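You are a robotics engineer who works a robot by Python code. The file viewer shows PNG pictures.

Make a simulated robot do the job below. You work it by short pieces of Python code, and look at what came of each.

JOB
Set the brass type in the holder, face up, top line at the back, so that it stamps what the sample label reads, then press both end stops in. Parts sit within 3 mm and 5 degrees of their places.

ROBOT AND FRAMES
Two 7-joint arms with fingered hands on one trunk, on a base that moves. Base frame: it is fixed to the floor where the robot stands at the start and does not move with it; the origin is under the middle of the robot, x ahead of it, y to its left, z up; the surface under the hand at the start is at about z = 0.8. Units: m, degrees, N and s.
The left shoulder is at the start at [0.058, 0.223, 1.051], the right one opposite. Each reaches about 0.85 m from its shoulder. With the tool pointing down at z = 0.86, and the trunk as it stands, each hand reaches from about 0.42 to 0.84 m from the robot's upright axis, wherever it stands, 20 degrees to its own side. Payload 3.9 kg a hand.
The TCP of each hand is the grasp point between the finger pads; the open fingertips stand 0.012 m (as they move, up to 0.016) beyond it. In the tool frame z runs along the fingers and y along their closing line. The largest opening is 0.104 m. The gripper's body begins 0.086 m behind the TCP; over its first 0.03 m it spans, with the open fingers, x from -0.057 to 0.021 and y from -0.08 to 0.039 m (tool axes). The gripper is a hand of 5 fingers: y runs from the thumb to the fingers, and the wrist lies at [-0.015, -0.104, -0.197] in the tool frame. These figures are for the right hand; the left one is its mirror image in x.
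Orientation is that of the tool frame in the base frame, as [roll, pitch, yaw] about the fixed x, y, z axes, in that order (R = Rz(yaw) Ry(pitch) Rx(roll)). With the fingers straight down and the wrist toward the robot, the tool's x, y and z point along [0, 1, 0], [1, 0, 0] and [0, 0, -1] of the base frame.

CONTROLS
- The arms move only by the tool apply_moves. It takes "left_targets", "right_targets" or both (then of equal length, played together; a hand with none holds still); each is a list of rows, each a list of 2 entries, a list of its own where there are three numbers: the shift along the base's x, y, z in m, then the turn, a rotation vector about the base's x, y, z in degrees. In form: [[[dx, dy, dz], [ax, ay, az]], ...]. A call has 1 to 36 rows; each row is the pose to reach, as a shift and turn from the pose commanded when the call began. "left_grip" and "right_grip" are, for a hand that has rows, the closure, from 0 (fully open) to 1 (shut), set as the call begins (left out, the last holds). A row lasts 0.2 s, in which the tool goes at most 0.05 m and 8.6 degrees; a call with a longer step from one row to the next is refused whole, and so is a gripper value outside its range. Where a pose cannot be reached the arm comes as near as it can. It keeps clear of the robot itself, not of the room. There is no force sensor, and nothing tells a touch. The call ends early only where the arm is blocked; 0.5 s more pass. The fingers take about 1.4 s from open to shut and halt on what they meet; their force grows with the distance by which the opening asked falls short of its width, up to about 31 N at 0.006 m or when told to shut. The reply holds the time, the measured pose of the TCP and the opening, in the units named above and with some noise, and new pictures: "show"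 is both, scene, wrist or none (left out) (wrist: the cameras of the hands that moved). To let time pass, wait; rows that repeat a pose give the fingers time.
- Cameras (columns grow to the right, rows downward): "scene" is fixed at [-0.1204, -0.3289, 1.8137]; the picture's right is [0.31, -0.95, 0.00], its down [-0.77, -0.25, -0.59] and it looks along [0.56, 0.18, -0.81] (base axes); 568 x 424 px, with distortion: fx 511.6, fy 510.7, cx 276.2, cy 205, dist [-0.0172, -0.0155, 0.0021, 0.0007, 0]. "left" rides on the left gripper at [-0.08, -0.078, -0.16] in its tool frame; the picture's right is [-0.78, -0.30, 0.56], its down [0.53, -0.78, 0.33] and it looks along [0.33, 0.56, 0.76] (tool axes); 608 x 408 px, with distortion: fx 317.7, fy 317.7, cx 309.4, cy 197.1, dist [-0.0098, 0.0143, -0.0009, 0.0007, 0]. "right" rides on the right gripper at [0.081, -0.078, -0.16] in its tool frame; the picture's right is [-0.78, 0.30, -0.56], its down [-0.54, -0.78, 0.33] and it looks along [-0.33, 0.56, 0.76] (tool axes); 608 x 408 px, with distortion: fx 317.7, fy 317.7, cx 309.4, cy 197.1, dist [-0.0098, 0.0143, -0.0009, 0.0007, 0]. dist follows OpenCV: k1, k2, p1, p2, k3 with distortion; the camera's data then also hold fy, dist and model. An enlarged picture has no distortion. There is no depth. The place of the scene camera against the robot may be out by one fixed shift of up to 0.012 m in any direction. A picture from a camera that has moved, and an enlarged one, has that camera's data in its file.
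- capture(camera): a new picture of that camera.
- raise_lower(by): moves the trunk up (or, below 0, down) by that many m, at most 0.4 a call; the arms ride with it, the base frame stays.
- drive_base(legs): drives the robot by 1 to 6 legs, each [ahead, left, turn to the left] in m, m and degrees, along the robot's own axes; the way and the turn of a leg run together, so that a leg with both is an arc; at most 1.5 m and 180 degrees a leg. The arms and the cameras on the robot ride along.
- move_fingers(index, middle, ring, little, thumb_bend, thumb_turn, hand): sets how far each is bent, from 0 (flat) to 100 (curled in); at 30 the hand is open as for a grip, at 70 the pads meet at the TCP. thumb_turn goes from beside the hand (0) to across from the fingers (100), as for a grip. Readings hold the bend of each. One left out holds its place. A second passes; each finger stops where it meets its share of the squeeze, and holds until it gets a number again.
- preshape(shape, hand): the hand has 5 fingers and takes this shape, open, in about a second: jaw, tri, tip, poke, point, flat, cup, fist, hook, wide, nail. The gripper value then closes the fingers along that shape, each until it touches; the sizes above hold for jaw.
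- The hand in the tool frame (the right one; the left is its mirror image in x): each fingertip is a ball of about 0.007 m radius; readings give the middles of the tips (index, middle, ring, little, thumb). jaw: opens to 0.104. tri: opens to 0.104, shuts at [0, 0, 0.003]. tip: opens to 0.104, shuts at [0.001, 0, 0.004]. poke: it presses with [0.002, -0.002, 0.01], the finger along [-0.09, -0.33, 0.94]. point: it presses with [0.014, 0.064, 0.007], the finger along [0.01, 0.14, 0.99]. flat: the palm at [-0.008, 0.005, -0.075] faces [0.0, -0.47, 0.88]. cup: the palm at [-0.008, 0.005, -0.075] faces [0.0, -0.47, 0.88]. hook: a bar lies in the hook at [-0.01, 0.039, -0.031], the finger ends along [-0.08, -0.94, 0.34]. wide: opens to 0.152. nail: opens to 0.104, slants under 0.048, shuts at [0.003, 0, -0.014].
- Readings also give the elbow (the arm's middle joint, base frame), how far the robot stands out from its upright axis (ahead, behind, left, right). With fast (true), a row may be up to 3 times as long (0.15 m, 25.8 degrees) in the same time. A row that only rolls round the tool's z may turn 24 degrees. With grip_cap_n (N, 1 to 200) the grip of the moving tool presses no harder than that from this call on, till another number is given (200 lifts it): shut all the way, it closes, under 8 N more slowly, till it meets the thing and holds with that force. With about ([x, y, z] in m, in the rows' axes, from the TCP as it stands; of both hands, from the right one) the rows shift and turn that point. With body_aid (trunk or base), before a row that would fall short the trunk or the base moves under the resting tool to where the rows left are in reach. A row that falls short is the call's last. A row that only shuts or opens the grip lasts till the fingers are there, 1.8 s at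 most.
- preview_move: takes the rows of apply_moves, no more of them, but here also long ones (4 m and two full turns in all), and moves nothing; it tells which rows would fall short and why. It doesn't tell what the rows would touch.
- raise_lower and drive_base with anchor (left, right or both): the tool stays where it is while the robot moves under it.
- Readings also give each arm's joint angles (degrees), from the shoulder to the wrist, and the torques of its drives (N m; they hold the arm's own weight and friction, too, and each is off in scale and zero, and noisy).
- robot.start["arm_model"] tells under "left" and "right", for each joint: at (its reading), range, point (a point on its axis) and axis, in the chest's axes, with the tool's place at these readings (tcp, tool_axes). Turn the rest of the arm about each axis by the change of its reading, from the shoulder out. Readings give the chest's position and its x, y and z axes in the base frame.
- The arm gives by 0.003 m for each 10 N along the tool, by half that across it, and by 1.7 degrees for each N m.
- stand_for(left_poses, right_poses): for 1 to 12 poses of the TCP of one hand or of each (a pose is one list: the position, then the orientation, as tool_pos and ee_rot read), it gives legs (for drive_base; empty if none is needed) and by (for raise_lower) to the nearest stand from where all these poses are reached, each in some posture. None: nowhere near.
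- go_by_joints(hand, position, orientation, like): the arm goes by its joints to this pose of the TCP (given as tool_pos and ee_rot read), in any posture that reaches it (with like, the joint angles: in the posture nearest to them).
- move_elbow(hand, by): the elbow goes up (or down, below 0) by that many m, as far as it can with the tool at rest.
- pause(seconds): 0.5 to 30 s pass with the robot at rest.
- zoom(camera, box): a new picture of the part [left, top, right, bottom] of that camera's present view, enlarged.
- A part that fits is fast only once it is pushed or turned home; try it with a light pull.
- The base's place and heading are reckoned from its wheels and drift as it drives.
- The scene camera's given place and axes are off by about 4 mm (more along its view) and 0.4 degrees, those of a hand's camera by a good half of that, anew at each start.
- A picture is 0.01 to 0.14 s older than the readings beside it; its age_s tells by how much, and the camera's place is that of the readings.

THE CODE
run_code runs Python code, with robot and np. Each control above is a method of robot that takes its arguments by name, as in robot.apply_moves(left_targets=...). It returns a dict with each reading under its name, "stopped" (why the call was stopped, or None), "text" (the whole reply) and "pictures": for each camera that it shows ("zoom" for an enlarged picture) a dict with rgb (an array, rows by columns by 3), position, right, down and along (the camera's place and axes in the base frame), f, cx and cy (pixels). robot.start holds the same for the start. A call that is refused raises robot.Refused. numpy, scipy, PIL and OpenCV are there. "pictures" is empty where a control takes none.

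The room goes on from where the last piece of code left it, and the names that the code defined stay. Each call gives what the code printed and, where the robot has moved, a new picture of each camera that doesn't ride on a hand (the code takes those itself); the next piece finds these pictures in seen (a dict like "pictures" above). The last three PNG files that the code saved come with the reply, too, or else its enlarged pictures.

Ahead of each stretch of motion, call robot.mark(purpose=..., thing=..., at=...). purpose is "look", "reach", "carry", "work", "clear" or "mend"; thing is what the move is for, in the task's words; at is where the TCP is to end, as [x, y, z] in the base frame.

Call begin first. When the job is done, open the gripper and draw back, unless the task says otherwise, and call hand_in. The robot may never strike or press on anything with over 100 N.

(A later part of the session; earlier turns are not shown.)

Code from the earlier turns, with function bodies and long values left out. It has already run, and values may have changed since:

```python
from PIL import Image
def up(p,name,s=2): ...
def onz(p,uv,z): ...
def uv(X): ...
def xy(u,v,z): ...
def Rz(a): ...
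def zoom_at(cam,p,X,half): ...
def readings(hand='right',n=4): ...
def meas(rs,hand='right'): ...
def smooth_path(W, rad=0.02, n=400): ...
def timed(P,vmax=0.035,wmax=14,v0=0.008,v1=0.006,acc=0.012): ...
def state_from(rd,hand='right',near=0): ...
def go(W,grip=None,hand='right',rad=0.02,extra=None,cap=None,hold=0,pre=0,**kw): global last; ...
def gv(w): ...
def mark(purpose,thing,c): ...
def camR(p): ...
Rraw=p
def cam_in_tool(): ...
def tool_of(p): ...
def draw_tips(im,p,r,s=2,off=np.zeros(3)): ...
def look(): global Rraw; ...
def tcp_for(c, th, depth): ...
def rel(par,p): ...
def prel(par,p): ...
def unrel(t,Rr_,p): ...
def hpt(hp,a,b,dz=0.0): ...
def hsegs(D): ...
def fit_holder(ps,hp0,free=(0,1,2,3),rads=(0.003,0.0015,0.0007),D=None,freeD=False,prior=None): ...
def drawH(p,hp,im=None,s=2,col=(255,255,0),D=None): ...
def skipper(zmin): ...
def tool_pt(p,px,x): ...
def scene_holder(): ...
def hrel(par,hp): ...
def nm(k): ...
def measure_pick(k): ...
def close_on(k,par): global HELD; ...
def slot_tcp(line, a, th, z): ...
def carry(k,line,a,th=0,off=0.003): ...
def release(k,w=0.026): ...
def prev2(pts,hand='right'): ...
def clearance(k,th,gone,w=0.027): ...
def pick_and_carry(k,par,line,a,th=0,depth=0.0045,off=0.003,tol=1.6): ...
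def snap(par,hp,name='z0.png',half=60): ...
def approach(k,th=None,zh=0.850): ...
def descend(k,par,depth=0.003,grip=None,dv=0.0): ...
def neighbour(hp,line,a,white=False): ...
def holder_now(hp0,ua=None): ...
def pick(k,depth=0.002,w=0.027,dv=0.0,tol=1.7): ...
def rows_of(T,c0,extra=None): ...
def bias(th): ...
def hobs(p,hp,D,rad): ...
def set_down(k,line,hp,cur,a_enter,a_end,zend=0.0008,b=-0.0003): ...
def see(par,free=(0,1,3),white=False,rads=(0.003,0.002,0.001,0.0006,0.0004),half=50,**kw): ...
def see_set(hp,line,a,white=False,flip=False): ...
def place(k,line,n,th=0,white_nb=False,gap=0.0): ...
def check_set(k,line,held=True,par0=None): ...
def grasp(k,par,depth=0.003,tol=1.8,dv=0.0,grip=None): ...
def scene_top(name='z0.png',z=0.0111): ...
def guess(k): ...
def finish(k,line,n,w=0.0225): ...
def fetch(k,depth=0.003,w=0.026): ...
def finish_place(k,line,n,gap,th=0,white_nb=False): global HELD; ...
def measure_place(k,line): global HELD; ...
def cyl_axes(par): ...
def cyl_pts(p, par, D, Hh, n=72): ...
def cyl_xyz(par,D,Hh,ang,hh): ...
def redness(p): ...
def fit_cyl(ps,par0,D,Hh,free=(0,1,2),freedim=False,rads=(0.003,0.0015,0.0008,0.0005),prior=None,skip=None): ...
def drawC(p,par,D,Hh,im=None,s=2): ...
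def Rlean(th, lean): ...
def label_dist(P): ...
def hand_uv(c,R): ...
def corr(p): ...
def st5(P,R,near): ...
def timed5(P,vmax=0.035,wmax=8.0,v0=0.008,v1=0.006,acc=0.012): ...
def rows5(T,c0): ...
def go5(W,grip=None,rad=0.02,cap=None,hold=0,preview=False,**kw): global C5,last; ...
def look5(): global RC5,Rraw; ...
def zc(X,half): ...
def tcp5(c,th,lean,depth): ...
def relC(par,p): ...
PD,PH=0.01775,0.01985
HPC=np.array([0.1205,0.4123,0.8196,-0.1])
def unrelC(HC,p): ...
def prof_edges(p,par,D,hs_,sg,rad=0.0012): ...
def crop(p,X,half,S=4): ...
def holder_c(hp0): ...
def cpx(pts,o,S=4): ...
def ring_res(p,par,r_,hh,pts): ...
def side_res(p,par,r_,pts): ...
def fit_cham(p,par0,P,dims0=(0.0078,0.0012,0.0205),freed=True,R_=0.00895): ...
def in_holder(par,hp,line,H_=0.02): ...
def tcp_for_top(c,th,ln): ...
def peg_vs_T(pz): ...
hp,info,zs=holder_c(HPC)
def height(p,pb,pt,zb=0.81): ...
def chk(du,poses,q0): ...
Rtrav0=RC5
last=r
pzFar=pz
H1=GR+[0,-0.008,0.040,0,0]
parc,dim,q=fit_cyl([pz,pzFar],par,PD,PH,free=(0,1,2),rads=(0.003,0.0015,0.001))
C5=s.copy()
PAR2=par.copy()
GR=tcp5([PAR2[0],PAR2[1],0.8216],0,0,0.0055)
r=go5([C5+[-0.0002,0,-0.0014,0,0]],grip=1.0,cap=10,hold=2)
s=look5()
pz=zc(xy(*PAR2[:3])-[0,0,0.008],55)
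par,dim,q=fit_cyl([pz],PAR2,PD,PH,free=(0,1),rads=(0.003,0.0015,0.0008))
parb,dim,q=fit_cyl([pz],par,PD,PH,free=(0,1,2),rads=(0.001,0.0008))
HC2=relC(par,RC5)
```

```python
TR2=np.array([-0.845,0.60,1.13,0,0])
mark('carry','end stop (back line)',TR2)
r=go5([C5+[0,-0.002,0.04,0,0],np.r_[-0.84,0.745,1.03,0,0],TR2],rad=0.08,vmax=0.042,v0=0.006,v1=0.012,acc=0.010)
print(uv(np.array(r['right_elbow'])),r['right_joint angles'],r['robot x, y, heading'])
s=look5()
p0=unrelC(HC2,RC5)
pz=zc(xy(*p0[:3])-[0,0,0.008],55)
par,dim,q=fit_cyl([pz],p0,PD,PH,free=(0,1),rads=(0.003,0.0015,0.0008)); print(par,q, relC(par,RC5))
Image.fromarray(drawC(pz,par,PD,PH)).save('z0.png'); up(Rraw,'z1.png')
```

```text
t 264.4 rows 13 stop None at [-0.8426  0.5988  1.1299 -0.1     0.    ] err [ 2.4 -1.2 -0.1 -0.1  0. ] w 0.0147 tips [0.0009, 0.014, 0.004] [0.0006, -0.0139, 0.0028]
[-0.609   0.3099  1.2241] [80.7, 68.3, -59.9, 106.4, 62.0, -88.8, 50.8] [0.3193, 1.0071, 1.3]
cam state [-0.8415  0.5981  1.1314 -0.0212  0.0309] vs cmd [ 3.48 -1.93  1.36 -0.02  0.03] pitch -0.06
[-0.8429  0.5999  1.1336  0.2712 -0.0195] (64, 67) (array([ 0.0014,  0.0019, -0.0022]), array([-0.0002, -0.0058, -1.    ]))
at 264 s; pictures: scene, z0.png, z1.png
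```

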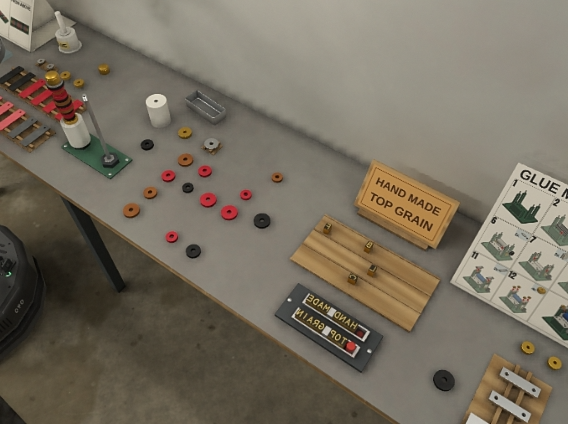

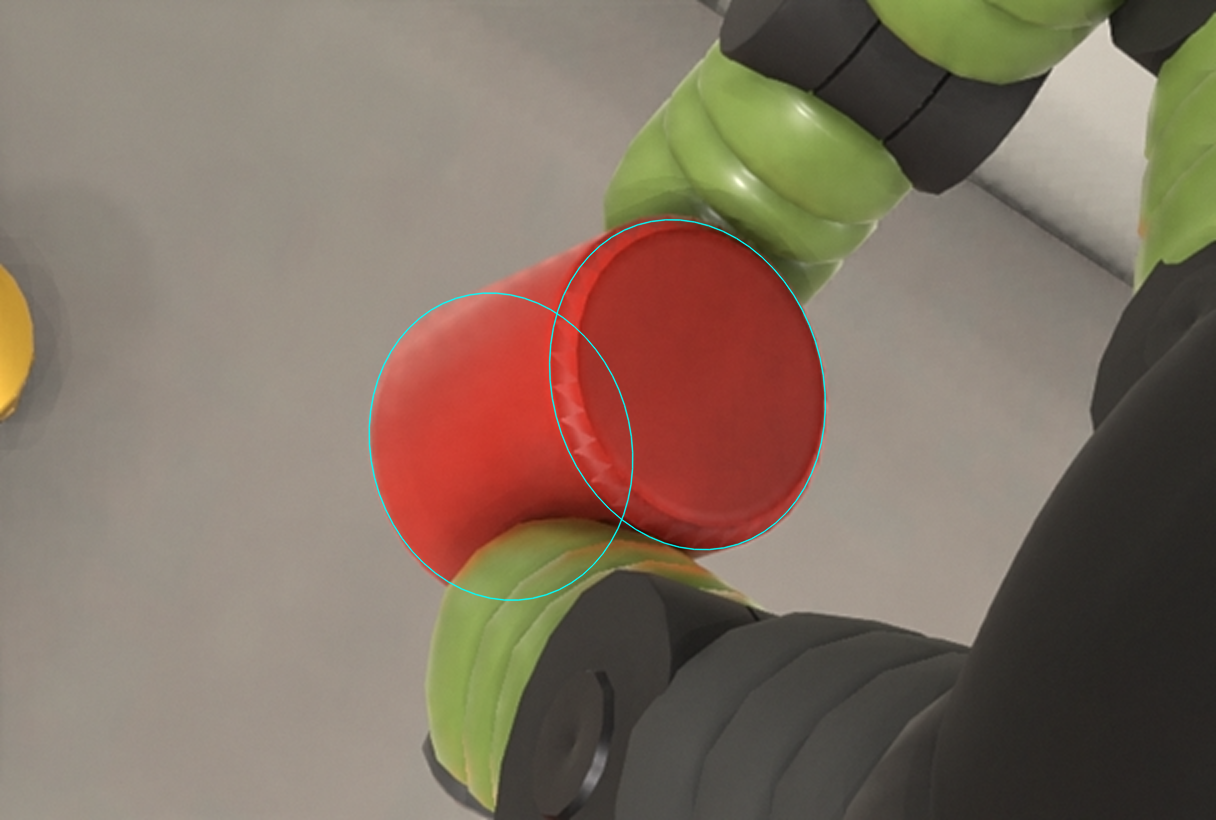

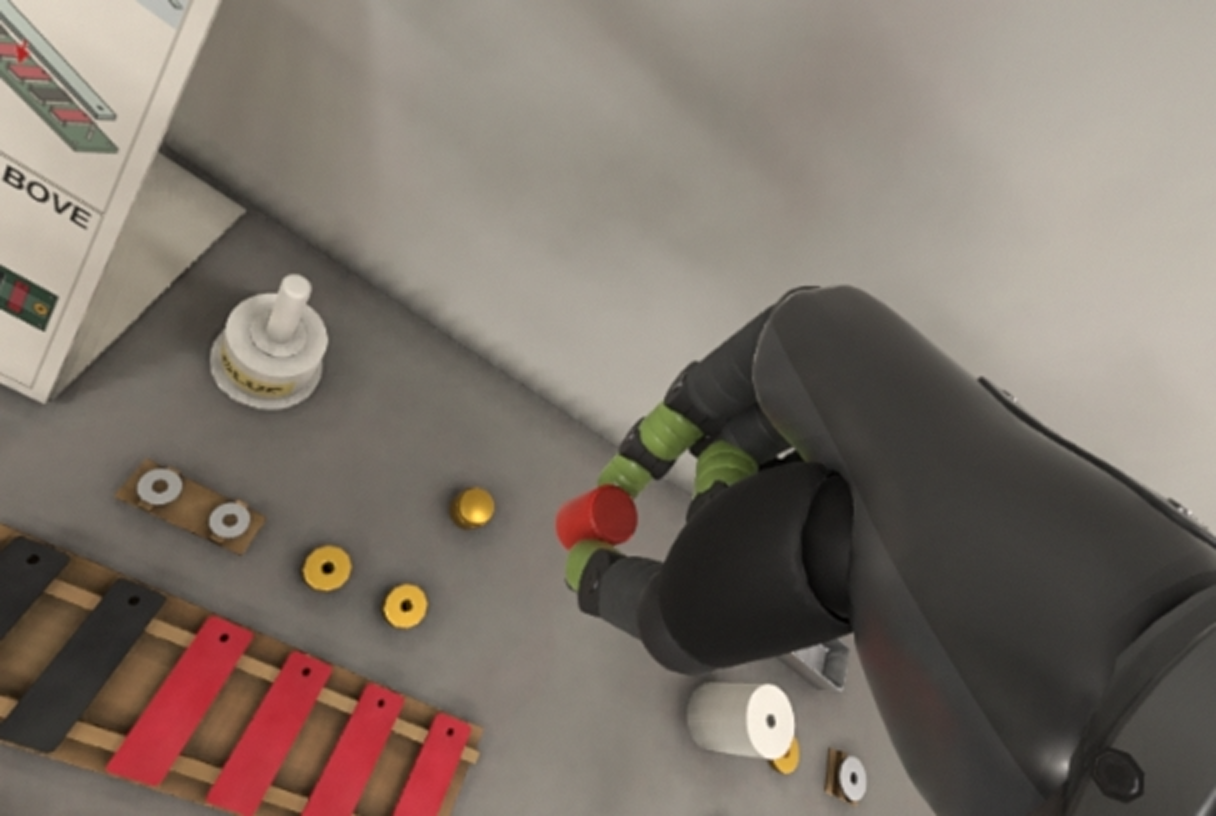

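```python
HC2=relC(par,RC5)
x0,y0,h0=last['robot x, y, heading']
d=xy(0.0,-0.015,0)-np.array([x0,y0,0]); leg=Rz(-h0)@d; print(leg)
robot.mark(purpose='carry',thing='end stop (back line)',at=[float(x) for x in xy(0.213,0.58,1.13)])
r=robot.drive_base(legs=[[float(leg[0]),float(leg[1]),0.0]]); last=r
print(r['stopped'],r['robot x, y, heading'],r['right_width'],uv(np.array(r['right_elbow'])))
Sraw=r['pictures']['scene']
s=look5(); up(Rraw,'z1.png'); up(Sraw,'z0.png')
```

```text
[-0.3563 -0.9948  0.    ]
None [-0.0125, -0.0041, 1.3] 0.0161 [0.4507 0.3036 1.2215]
cam state [0.216  0.5898 1.1302 0.244  0.2045] vs cmd [1061.04  -10.16    0.24    0.24    0.2 ] pitch -0.33
at 271 s; pictures: scene, z1.png, z0.png
```

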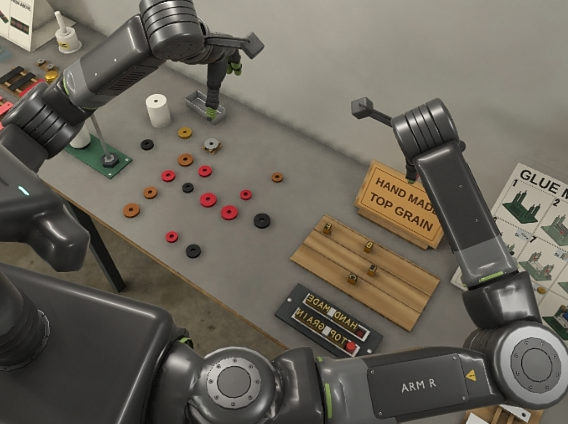

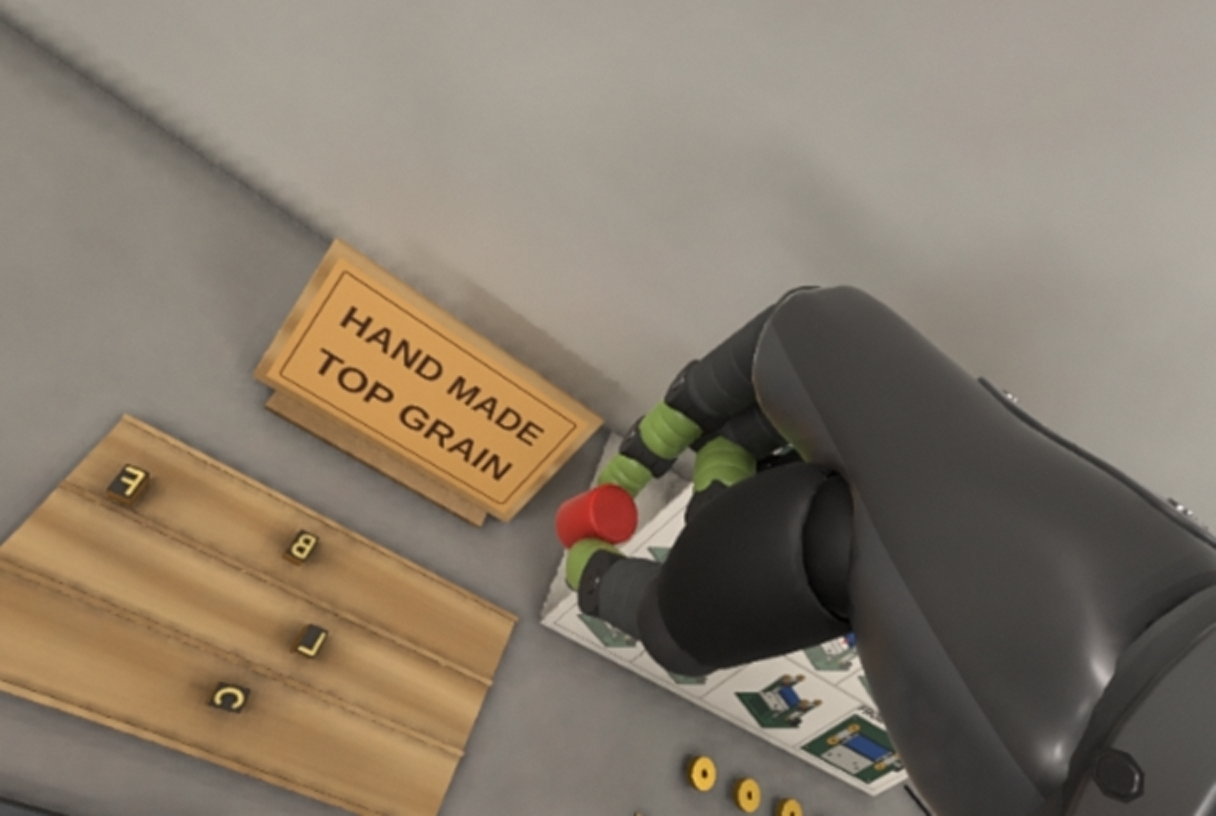

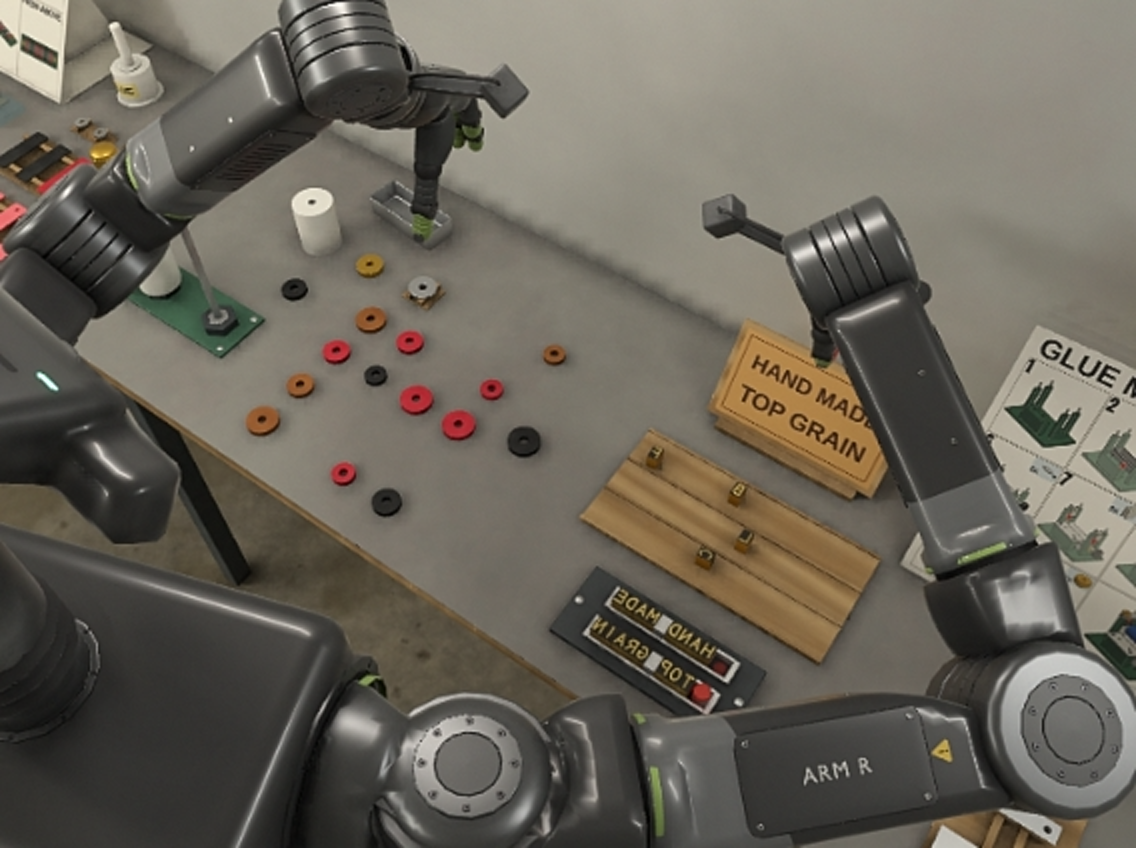

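```python
A=np.array([uv(onz(Rtrav0,p,z)) for p,z in (((59.5,197.5),0.812),((264,303),0.812),((115,344),0.83),((62,232),0.83),((153,266),0.83))])
B=np.array([uv(onz(RC5,p,z)) for p,z in (((62,207),0.812),((259,309),0.812),((114,348),0.83),((65,240.5),0.83),((150.5,272.5),0.83))])
print((B-A)[:,:2]*1e3)
ca,cb=A[:,:2].mean(0),B[:,:2].mean(0); a_=A[:,:2]-ca; b_=B[:,:2]-cb
ang=np.degrees(np.arctan2((a_[:,0]*b_[:,1]-a_[:,1]*b_[:,0]).sum(),(a_*b_).sum())); print(ang,(cb-ca)*1e3)
HPN=HPC.copy(); HPN[:2]=cb+(Rz(ang)[:2,:2]@(HPC[:2]-ca)); HPN[3]+=ang; print(HPN)
C5=s.copy()
tgt=uv(hpt(HPN,0.1275,0,0.012)); HC=HC2
TG=tcp_for_top(tgt,0,0); print(TG)
H1=TG+[0,0,0.030,0,0]
T=go5([np.r_[H1[0],H1[1]+0.01,0.95,0,0],H1],rad=0.08,preview=True,vmax=0.042)
```

```text
[[3.7085 4.1378]
 [3.9748 2.9649]
 [2.8114 4.5376]
 [4.0043 4.7576]
 [2.2075 4.192 ]]
-0.2894677488849187 [3.3413 4.118 ]
[ 0.1229  0.4166  0.8196 -0.3895]
[0.2518 0.4139 0.8294 0.     0.    ]
11 every row is in reach
right fingertips at the last pose, as now bent (base frame): [[0.331, -0.368, 0.855], [0.312, -0.372, 0.915], [0.306, -0.387, 0.923], [0.301, -0.397, 0.928], [0.305, -0.359, 0.856]]
at 271 s; pictures: scene
```

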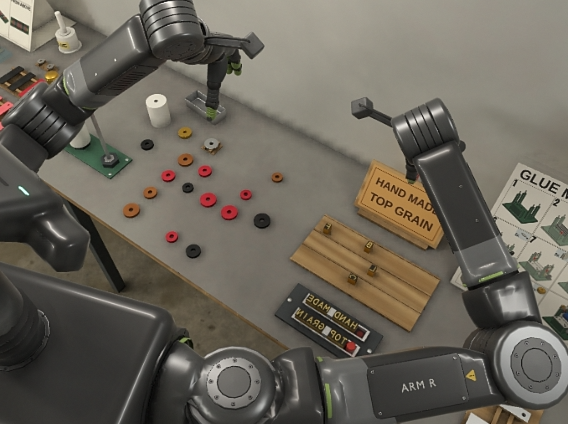

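```python
mark('carry','end stop (back line)',TG)
r=go5([np.r_[H1[0],H1[1]+0.01,0.95,0,0],H1],rad=0.08,vmax=0.042,v0=0.012,v1=0.006)
def meas2(hp0):
    global pz,par,hp
    s=look5()
    hp,info,zs=holder_c(hp0); print('holder',hp,info)
    p0=unrelC(HC2,RC5)
    pz=zc(xy(*p0[:3])-[0,0,0.016],70)
    par,dim,q=fit_cyl([pz],p0,PD,PH,free=(0,1),rads=(0.002,0.0012,0.0008)); print(par,q,relC(par,RC5)); print(in_holder(par,hp,0)*1e3)
    par5,dim,q=fit_cyl([pz],par,PD,PH,free=(0,1,2,3,4),rads=(0.001,0.0008),prior=[0.1,0.1,1,0.5,0.5]); print(par5,q); print(in_holder(par5,hp,0)*1e3)
    Image.fromarray(drawC(pz,par,PD,PH)).save('z0.png'); up(Rraw,'z1.png')
    return s
s=look5()
zs=[zc(xy(u,0.395,0.82),85) for u in (0.14,0.19,0.245)]
hp,_,info=fit_holder(zs,HPN,rads=(0.004,0.003,0.0015,0.0007),prior=[0.03,0.03,0.1,0.1]); print(hp,info)
s=meas2(hp)
```

```text
t 273.4 rows 11 stop None at [0.2519 0.411  0.8595 0.3    0.    ] err [ 0.1 -2.8  0.1  0.3  0. ] w 0.0155 tips [0.0015, 0.0143, 0.0046] [-0.0004, -0.0149, 0.0037]
cam state [ 0.2544  0.4137  0.8592  0.3401 -0.0751] vs cmd [ 2.6  -0.16 -0.14  0.34 -0.08] pitch -0.2
[ 0.1246  0.4178  0.8194 -0.1969] (264, 273, [13, 0, 14, 0, 0, 17, 0, 0, 173, 0, 9, 0, 0, 24, 0, 15])
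cam state [ 0.2544  0.4137  0.8592  0.3401 -0.0751] vs cmd [ 2.6  -0.16 -0.14  0.34 -0.08] pitch -0.2
holder [ 0.1246  0.4178  0.8194 -0.1959] (256, 258, [7, 0, 11, 0, 0, 9, 0, 0, 171, 0, 10, 0, 0, 25, 0, 17])
[0.253  0.4153 0.8615 0.1249 0.0873] (58, 61) (array([ 0.0015,  0.0016, -0.0022]), array([-0.0002, -0.0058, -1.    ]))
[[128.3714  -2.0501  42.0959]
 [128.3408  -2.0066  22.096 ]]
[0.2529 0.4152 0.8615 0.5169 0.1752] (66, 69)
[[128.3493  -2.1156  42.1359]
 [128.2875  -1.9354  22.1368]]
at 273 s; pictures: scene, z0.png, z1.png
```

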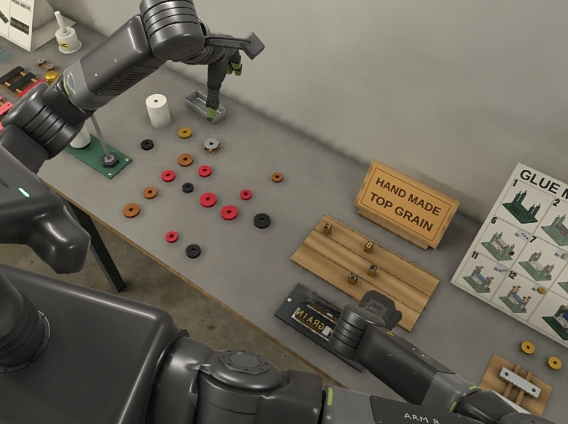

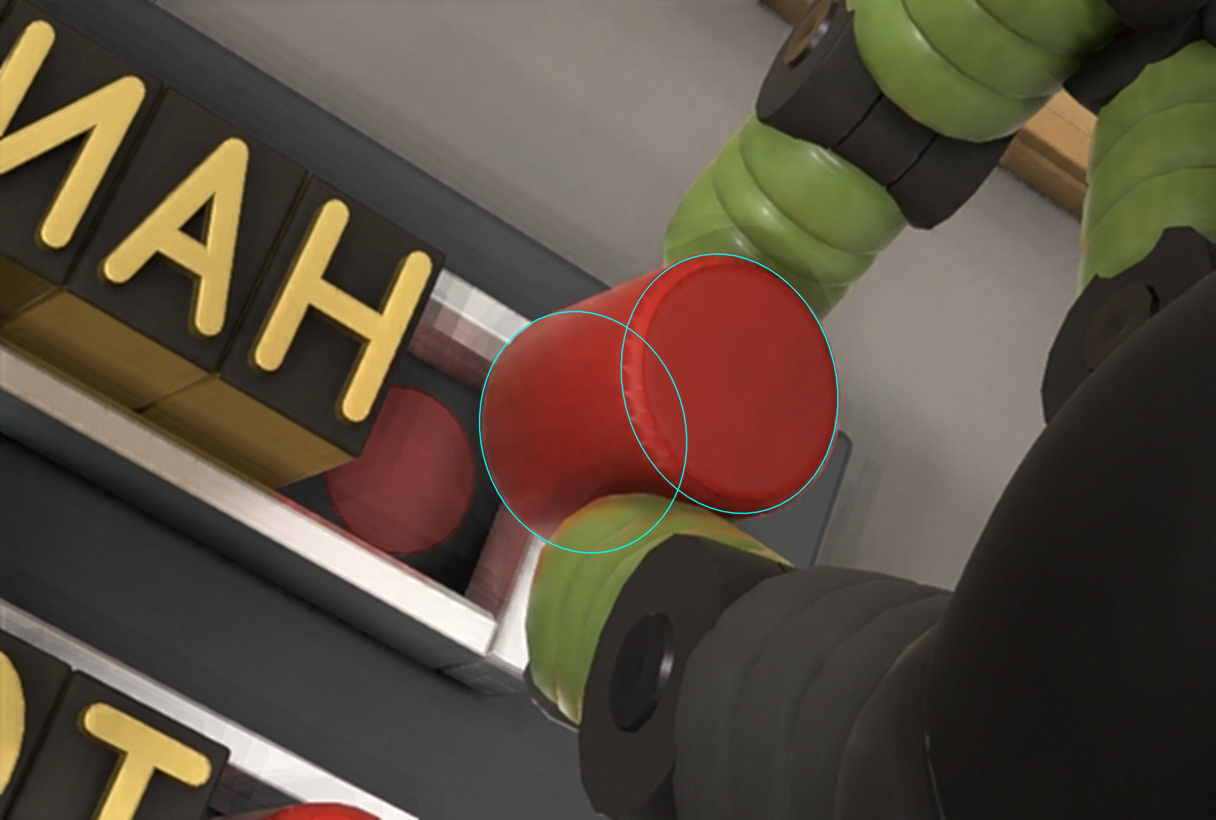

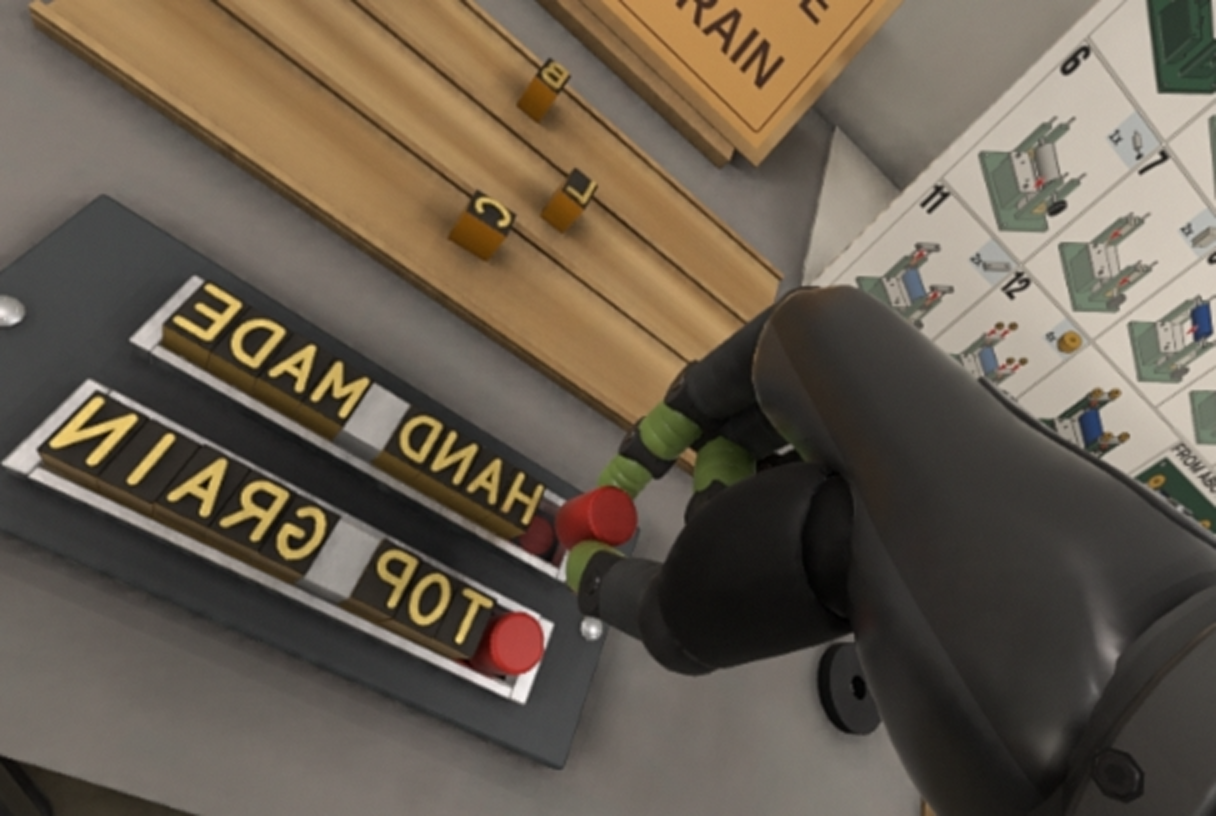

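```python
W1=C5+[-0.0007,0.0023,-0.008,0,0]; W2=C5+[-0.0007,0.0023,-0.0198,0,0]
r=go5([W1,W2],rad=0.004,vmax=0.007,v0=0.006,v1=0.003)
s=meas2(hp)
```

```text
t 274.5 rows 4 stop None at [ 0.2511  0.4136  0.8413  0.3007 -0.1   ] err [-0.  -2.5  1.7  0.3 -0.1] w 0.0155 tips [0.0015, 0.0143, 0.0046] [-0.0004, -0.0149, 0.0037]
cam state [0.2518 0.4156 0.8396 0.2641 0.0185] vs cmd [ 0.64 -0.56  0.04  0.26  0.02] pitch -0.31
holder [ 0.1228  0.4172  0.8192 -0.138 ] (218, 223, [2, 0, 9, 0, 0, 3, 0, 0, 159, 0, 10, 0, 0, 19, 0, 13])
[ 0.2503  0.4172  0.8418  0.018  -0.0069] (38, 45) (array([ 0.0015,  0.0016, -0.0022]), array([-0.0002, -0.0058, -1.    ]))
[[127.4311   0.2648  22.6322]
 [127.4335   0.2711   2.6322]]
[ 0.2503  0.4171  0.8418  0.3393 -0.0487] (48, 53)
[[127.4278   0.2341  22.6407]
 [127.4445   0.3525   2.641 ]]
at 275 s; pictures: scene, z0.png, z1.png
```

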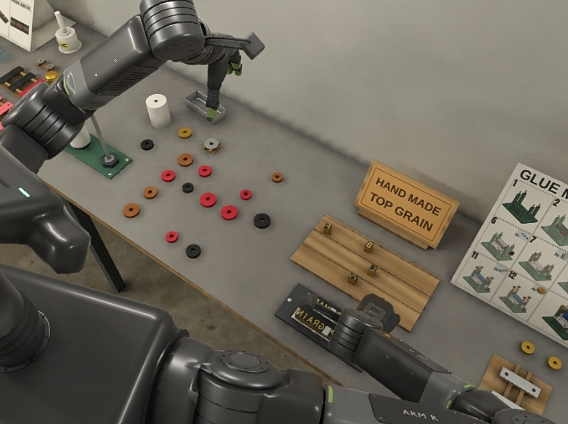

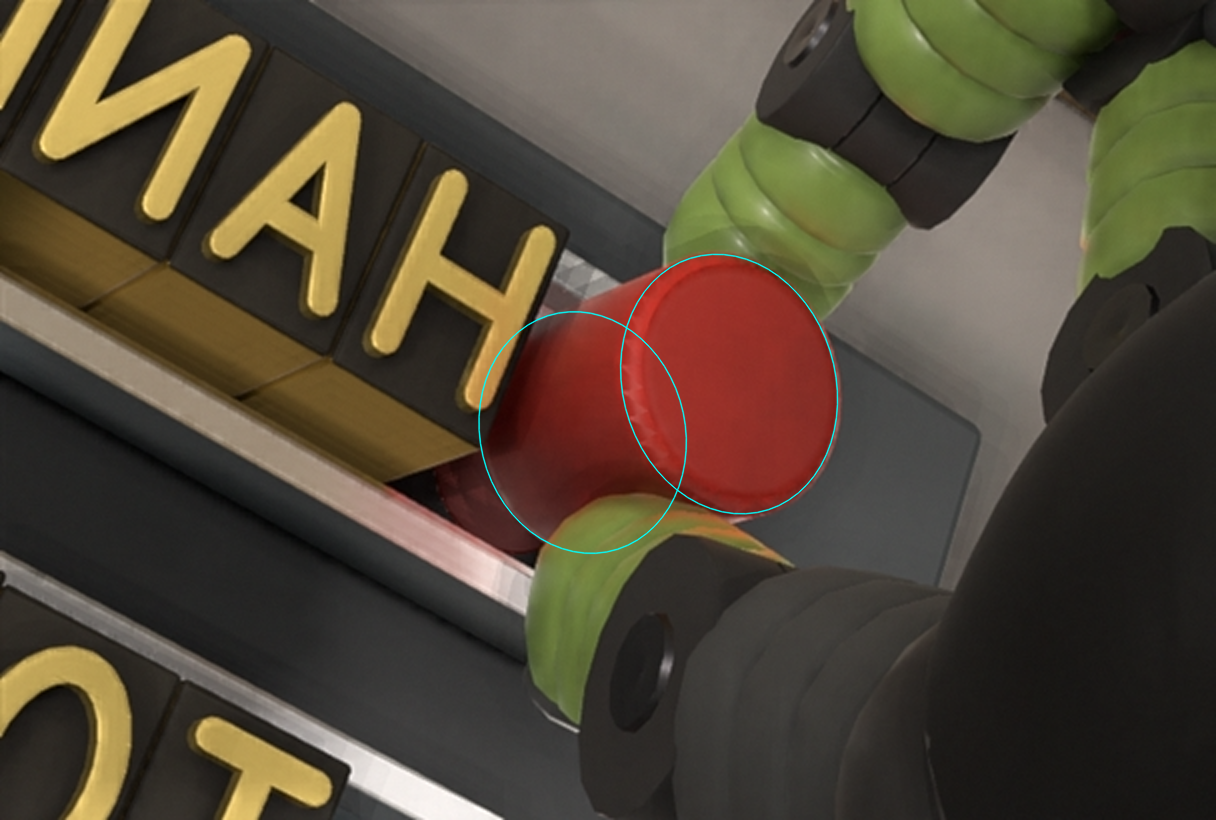

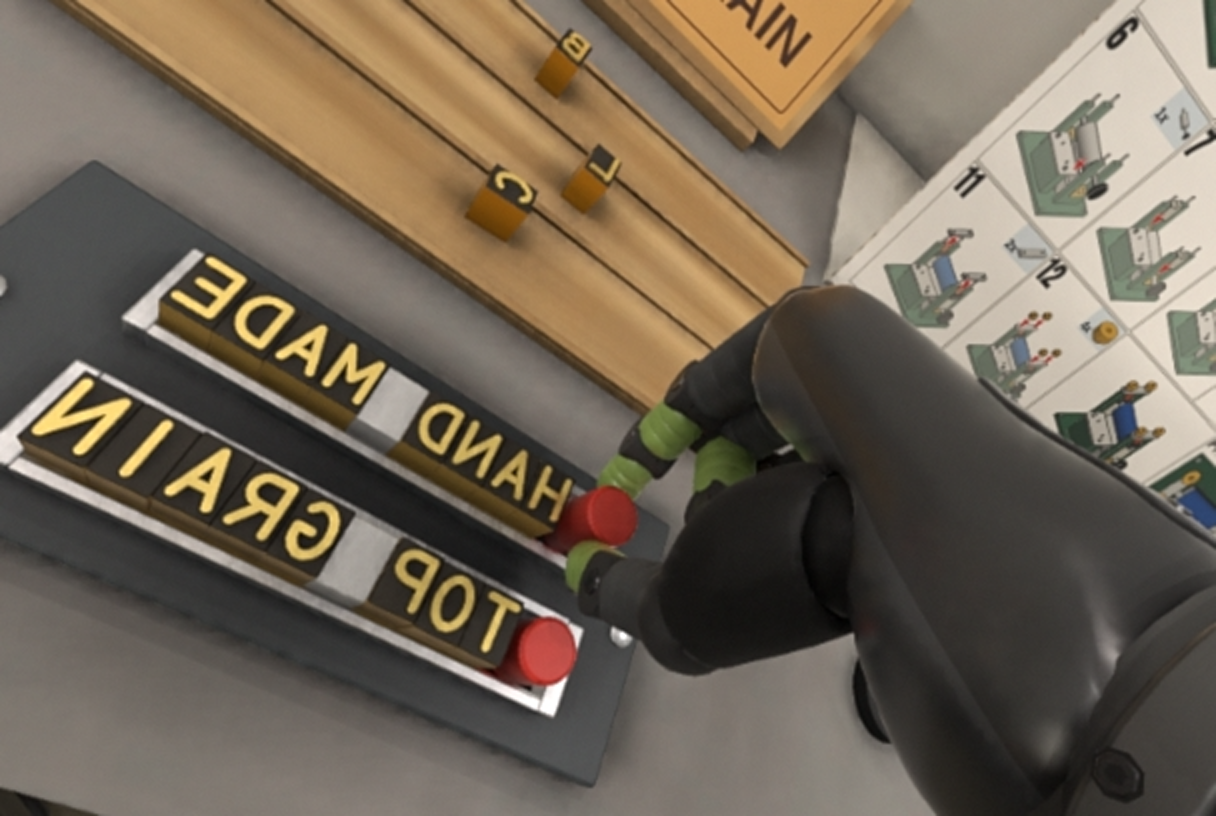

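```python
r=go5([C5+[0,0,-0.0106,0,0]],vmax=0.004,v0=0.004,v1=0.002)
s=meas2(hp)
```

```text
t 275.6 rows 3 stop None at [ 0.2533  0.4154  0.8299  0.4    -0.    ] err [ 2.1 -0.7  0.9  0.4 -0. ] w 0.0141 tips [0.0015, 0.0143, 0.0046] [0.0005, -0.0147, 0.003]
cam state [ 0.2529  0.4161  0.8307  0.2217 -0.0102] vs cmd [ 1.76 -0.09  1.79  0.22 -0.01] pitch -0.25
holder [ 0.1232  0.4175  0.8206 -0.197 ] (211, 213, [0, 0, 9, 0, 0, 0, 0, 5, 154, 0, 9, 0, 0, 16, 0, 12])
[0.2511 0.4176 0.833  0.081  0.0221] (39, 44) (array([ 0.0018,  0.0015, -0.0022]), array([-0.0002, -0.0058, -1.    ]))
[[127.8985   0.4977  12.4288]
 [127.8907   0.526   -7.5712]]
[ 0.251   0.4174  0.8329  3.1633 -0.4315] (48, 53)
[[127.8172   0.2873  12.3902]
 [127.9639   1.3915  -7.5788]]
at 276 s; pictures: scene, z0.png, z1.png
```

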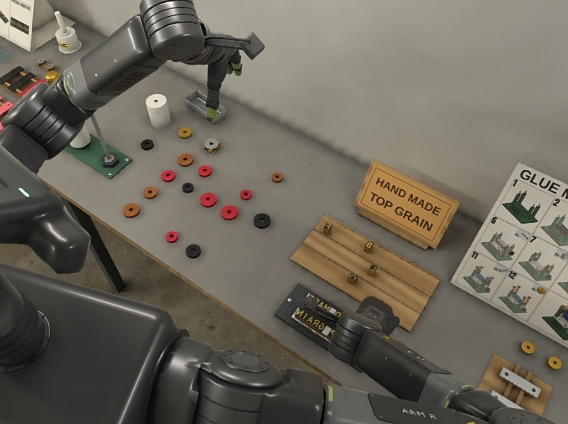

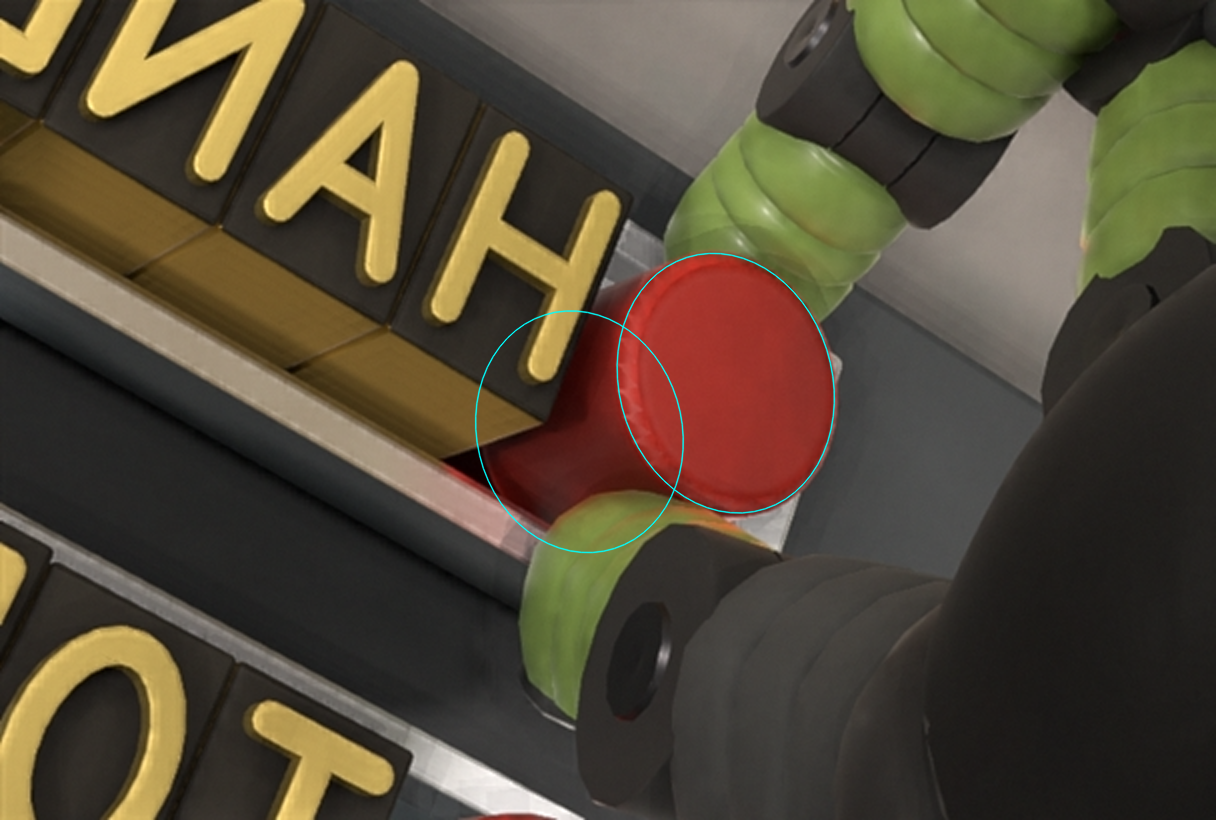

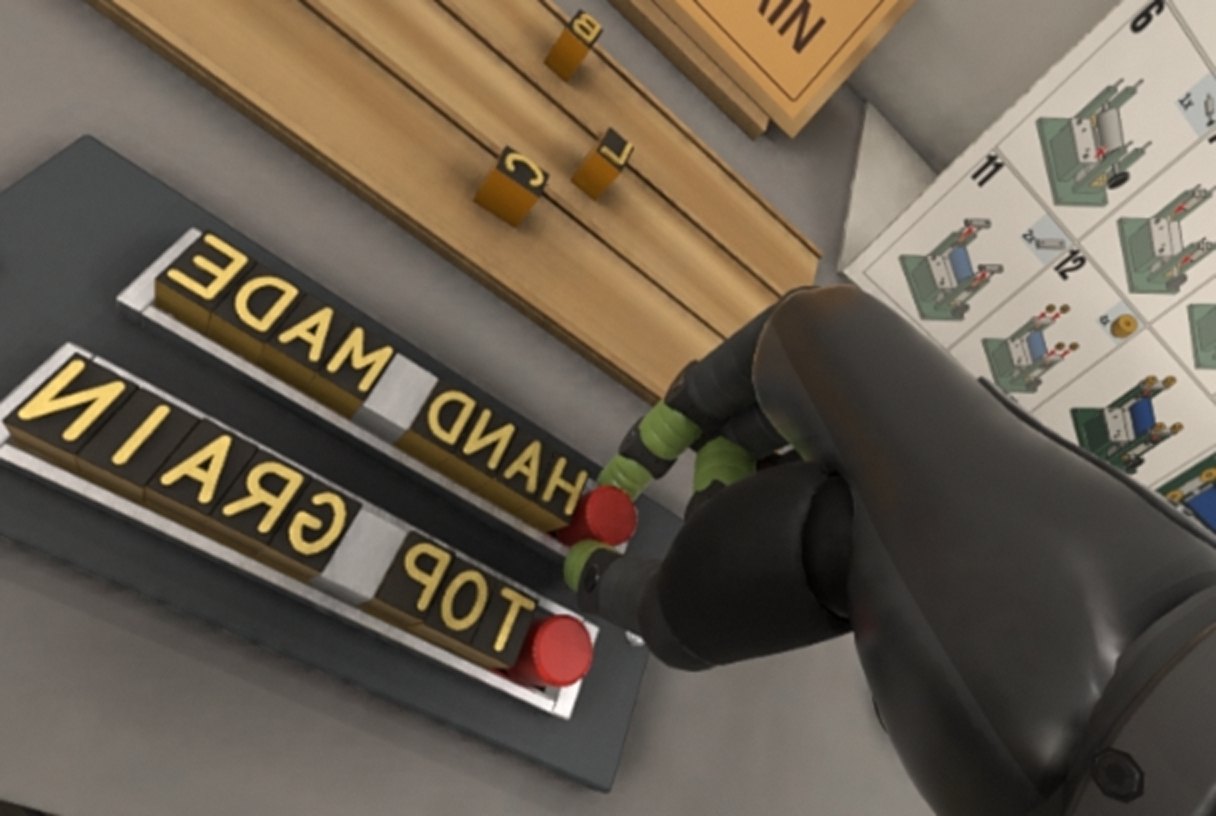

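```python
SEAT=C5.copy(); HPB=hp.copy()
CT=SEAT+[0.0003,0.0025,0.0142,0,0]
mark('clear','end stop (back line)',CT+[0,0,0.016,0,0])
r=go5([C5+[0,0,0.0004,0,0]],grip=gv(0.0235),cap=200,hold=1)
r=go5([C5+[0,0,0.018,0,0],CT+[0,0,0.016,0,0]],rad=0.005,vmax=0.012,v0=0.005,v1=0.006)
r=robot.preshape(shape='poke',hand='right'); last=r
print(r['right_fingertips'],r['right_bend'])
s=look5(); hp,info,zs=holder_c(HPB); print(hp,info)
pz=zc(hpt(hp,0.1275,0,0.008),70)
par,dim,q=fit_cyl([pz],np.r_[uv(hpt(hp,0.1275,0,0.0115)),0,0],PD,PH,free=(0,1)); print(par,q,in_holder(par,hp,0)*1e3)
up(pz,'z0.png'); pz_hov3=pz
cen=np.r_[par[:2],hp[2]+0.0130]; tipnow=uv(RC5['tcp']+RC5['R']@np.array([0.0015,-0.0012,0.0102]))
print((cen-tipnow)*1e3,(CT-C5)*1e3)
```

```text
t 277.3 rows 2 stop None at [ 0.253   0.4152  0.8294  0.4    -0.    ] err [ 1.9 -1.   0.   0.4 -0. ] w 0.0248 tips [0.0003, 0.0189, 0.0039] [0.0, -0.0184, 0.0031]
t 279.0 rows 3 stop None at [ 0.2523  0.416   0.8572  0.4    -0.    ] err [ 0.9 -2.7 -2.   0.4 -0. ] w 0.0222 tips [0.0003, 0.0189, 0.0039] [0.0, -0.0184, 0.0031]
[[0.0005, 0.0058, 0.0045], [-0.0085, -0.0038, -0.0419], [-0.0251, -0.0075, -0.0491], [-0.0378, -0.0079, -0.057], [0.0096, 0.0001, -0.0373]] [67.0, 90.0, 91.0, 93.0, 100.0, 96.0]
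cam state [0.2534 0.4172 0.8591 0.2486 0.0288] vs cmd [ 1.94 -1.41 -0.08  0.25  0.03] pitch -0.34
[ 0.1235  0.4167  0.8201 -0.3067] (270, 275, [4, 0, 13, 0, 0, 8, 0, 25, 170, 0, 9, 0, 0, 21, 0, 17])
[0.2506 0.4166 0.8316 0.     0.    ] (37, 41) [[127.0662   0.609   11.5   ]
 [127.0662   0.609   -8.5   ]]
[ -1.3044   0.6307 -15.7472] [  0.   0. -16.   0.   0.]
at 281 s; pictures: scene, z0.png
```

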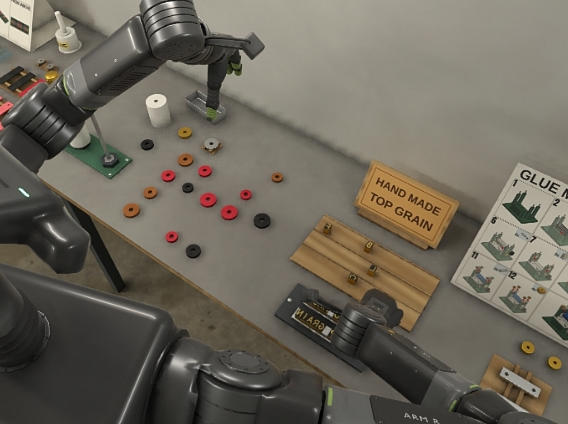

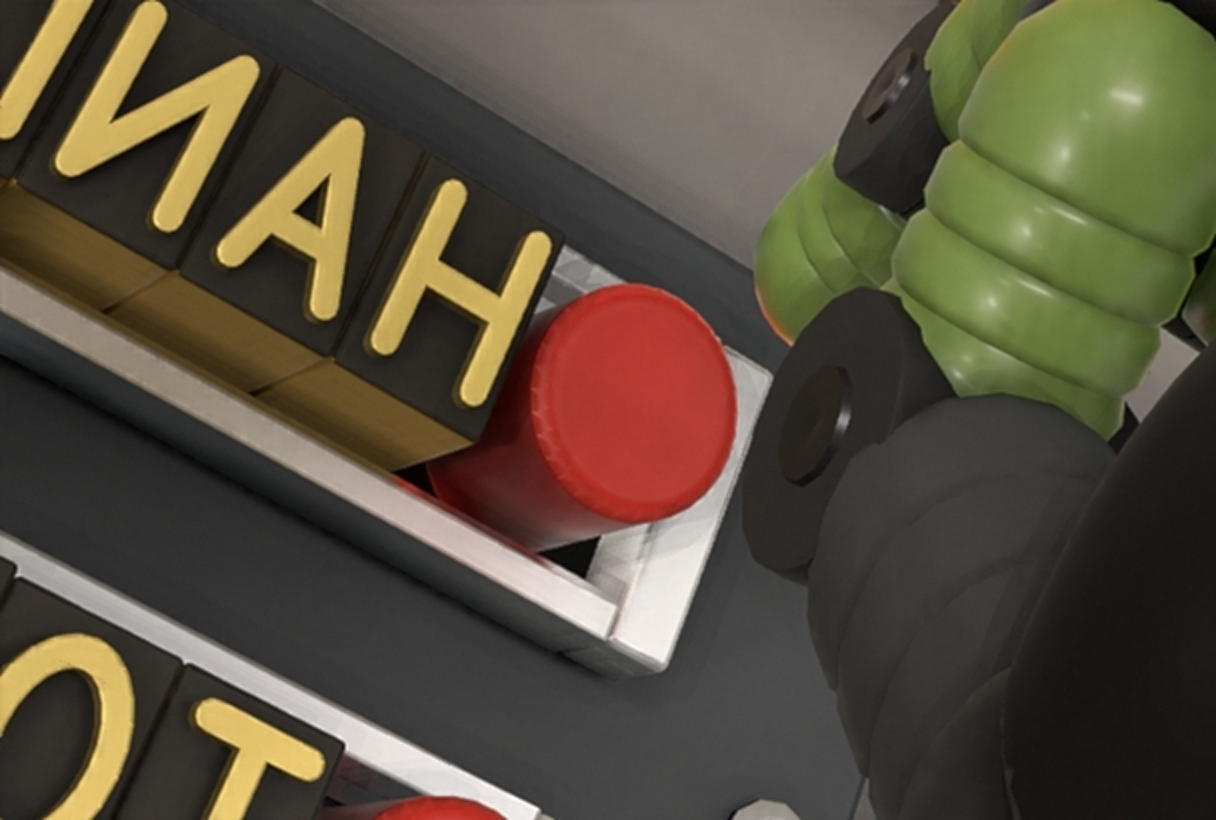

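```python
T0=np.array(last['right_joint torques'])
CT=C5+[-0.0008,-0.0005,-0.0157,0,0]
mark('work','end stop (back line)',CT)
P=[C5+(CT-C5)*f for f in (0.35,0.75,0.95)]+[CT+[0,0,-z,0,0] for z in (0.002,0.005,0.008,0.0105,0.0128,0.0128)]
r=robot.apply_moves(right_targets=rows5(np.array(P),C5)); last=r; C5=P[-1].copy()
print(r['stopped'],r['right_fingertips'][0],r['right_bend'],np.array(r['right_joint torques'])-T0)
s=look5(); pzC=zc(hpt(hp,0.1275,0,0.008),60); up(pzC,'z0.png')
```

```text
None [0.0029, -0.0043, 0.0011] [73.0, 93.0, 95.0, 96.0, 100.0, 100.0] [-8.31 -5.85 -8.15 -0.63  2.68  1.41 -0.09]
cam state [ 0.2533  0.4222  0.8404  0.1361 -0.3428] vs cmd [ 2.62  4.05  9.76  0.14 -0.34] pitch 0.58
at 283 s; pictures: scene, z0.png
```

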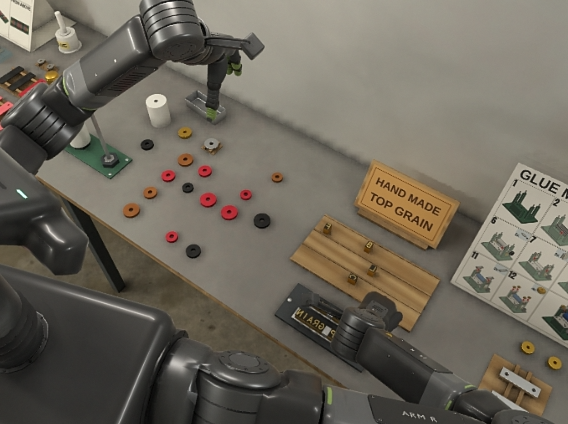

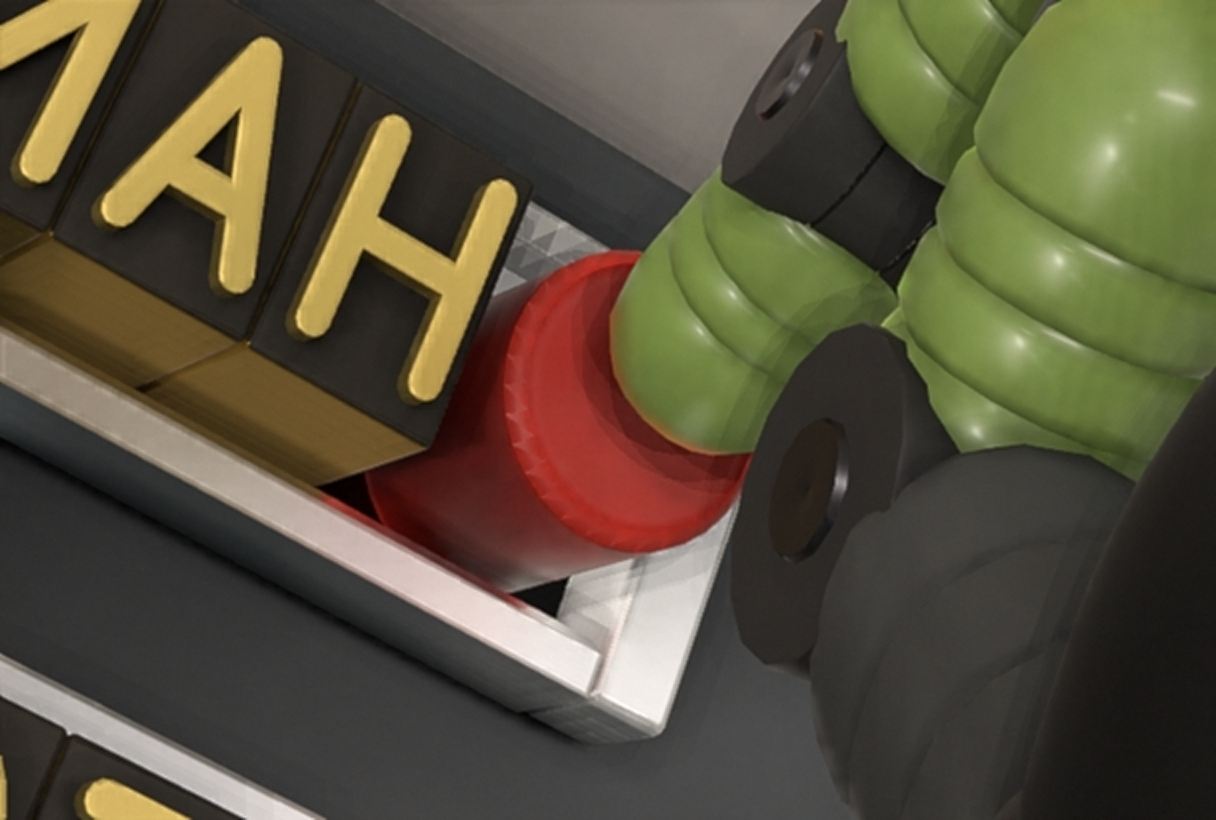

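```python
H2=np.r_[SEAT[0]-0.0003,SEAT[1]+0.0015,0.860,0,0]
mark('clear','end stop (back line)',H2)
go5([C5+[0,0,0.016,0,0],H2],rad=0.005,vmax=0.015,v0=0.008,v1=0.006)
r=robot.preshape(shape='tip',hand='right'); last=r
s=look5(); hp,info,zs=holder_c(HPB); print(hp,info)
pz=zc(hpt(hp,0.1275,0,0.008),70)
par,dim,q=fit_cyl([pz],np.r_[uv(hpt(hp,0.1275,0,0.0115)),0,0],PD,PH,free=(0,1)); print(par,q,in_holder(par,hp,0)*1e3)
up(pz,'z0.png')
G=tcp5([par[0],par[1],hp[2]+0.0130],0,0,0.0058); d=G-s; d[3:]=0; print(d*1e3)
```

```text
t 283.7 rows 3 stop None at [ 0.2518  0.4154  0.8594  0.2021 -0.3   ] err [ 1.  -2.2 -0.6  0.2 -0.3] w 0.0001 tips [0.0032, 0.0005, 0.0025] [0.0064, -0.0031, -0.041]
cam state [ 0.251   0.4168  0.8599  0.149  -0.2145] vs cmd [ 0.12 -0.9  -0.09  0.15 -0.21] pitch -0.21
[ 0.1227  0.4175  0.82   -0.2681] (258, 264, [5, 0, 11, 0, 0, 7, 0, 16, 171, 0, 9, 0, 0, 25, 0, 12])
[0.2509 0.4174 0.8315 0.     0.    ] (38, 43) [[128.1733   0.5346  11.5   ]
 [128.1733   0.5346  -8.5   ]]
[  0.3525   0.379  -29.2057   0.       0.    ]
at 288 s; pictures: scene, z0.png
```

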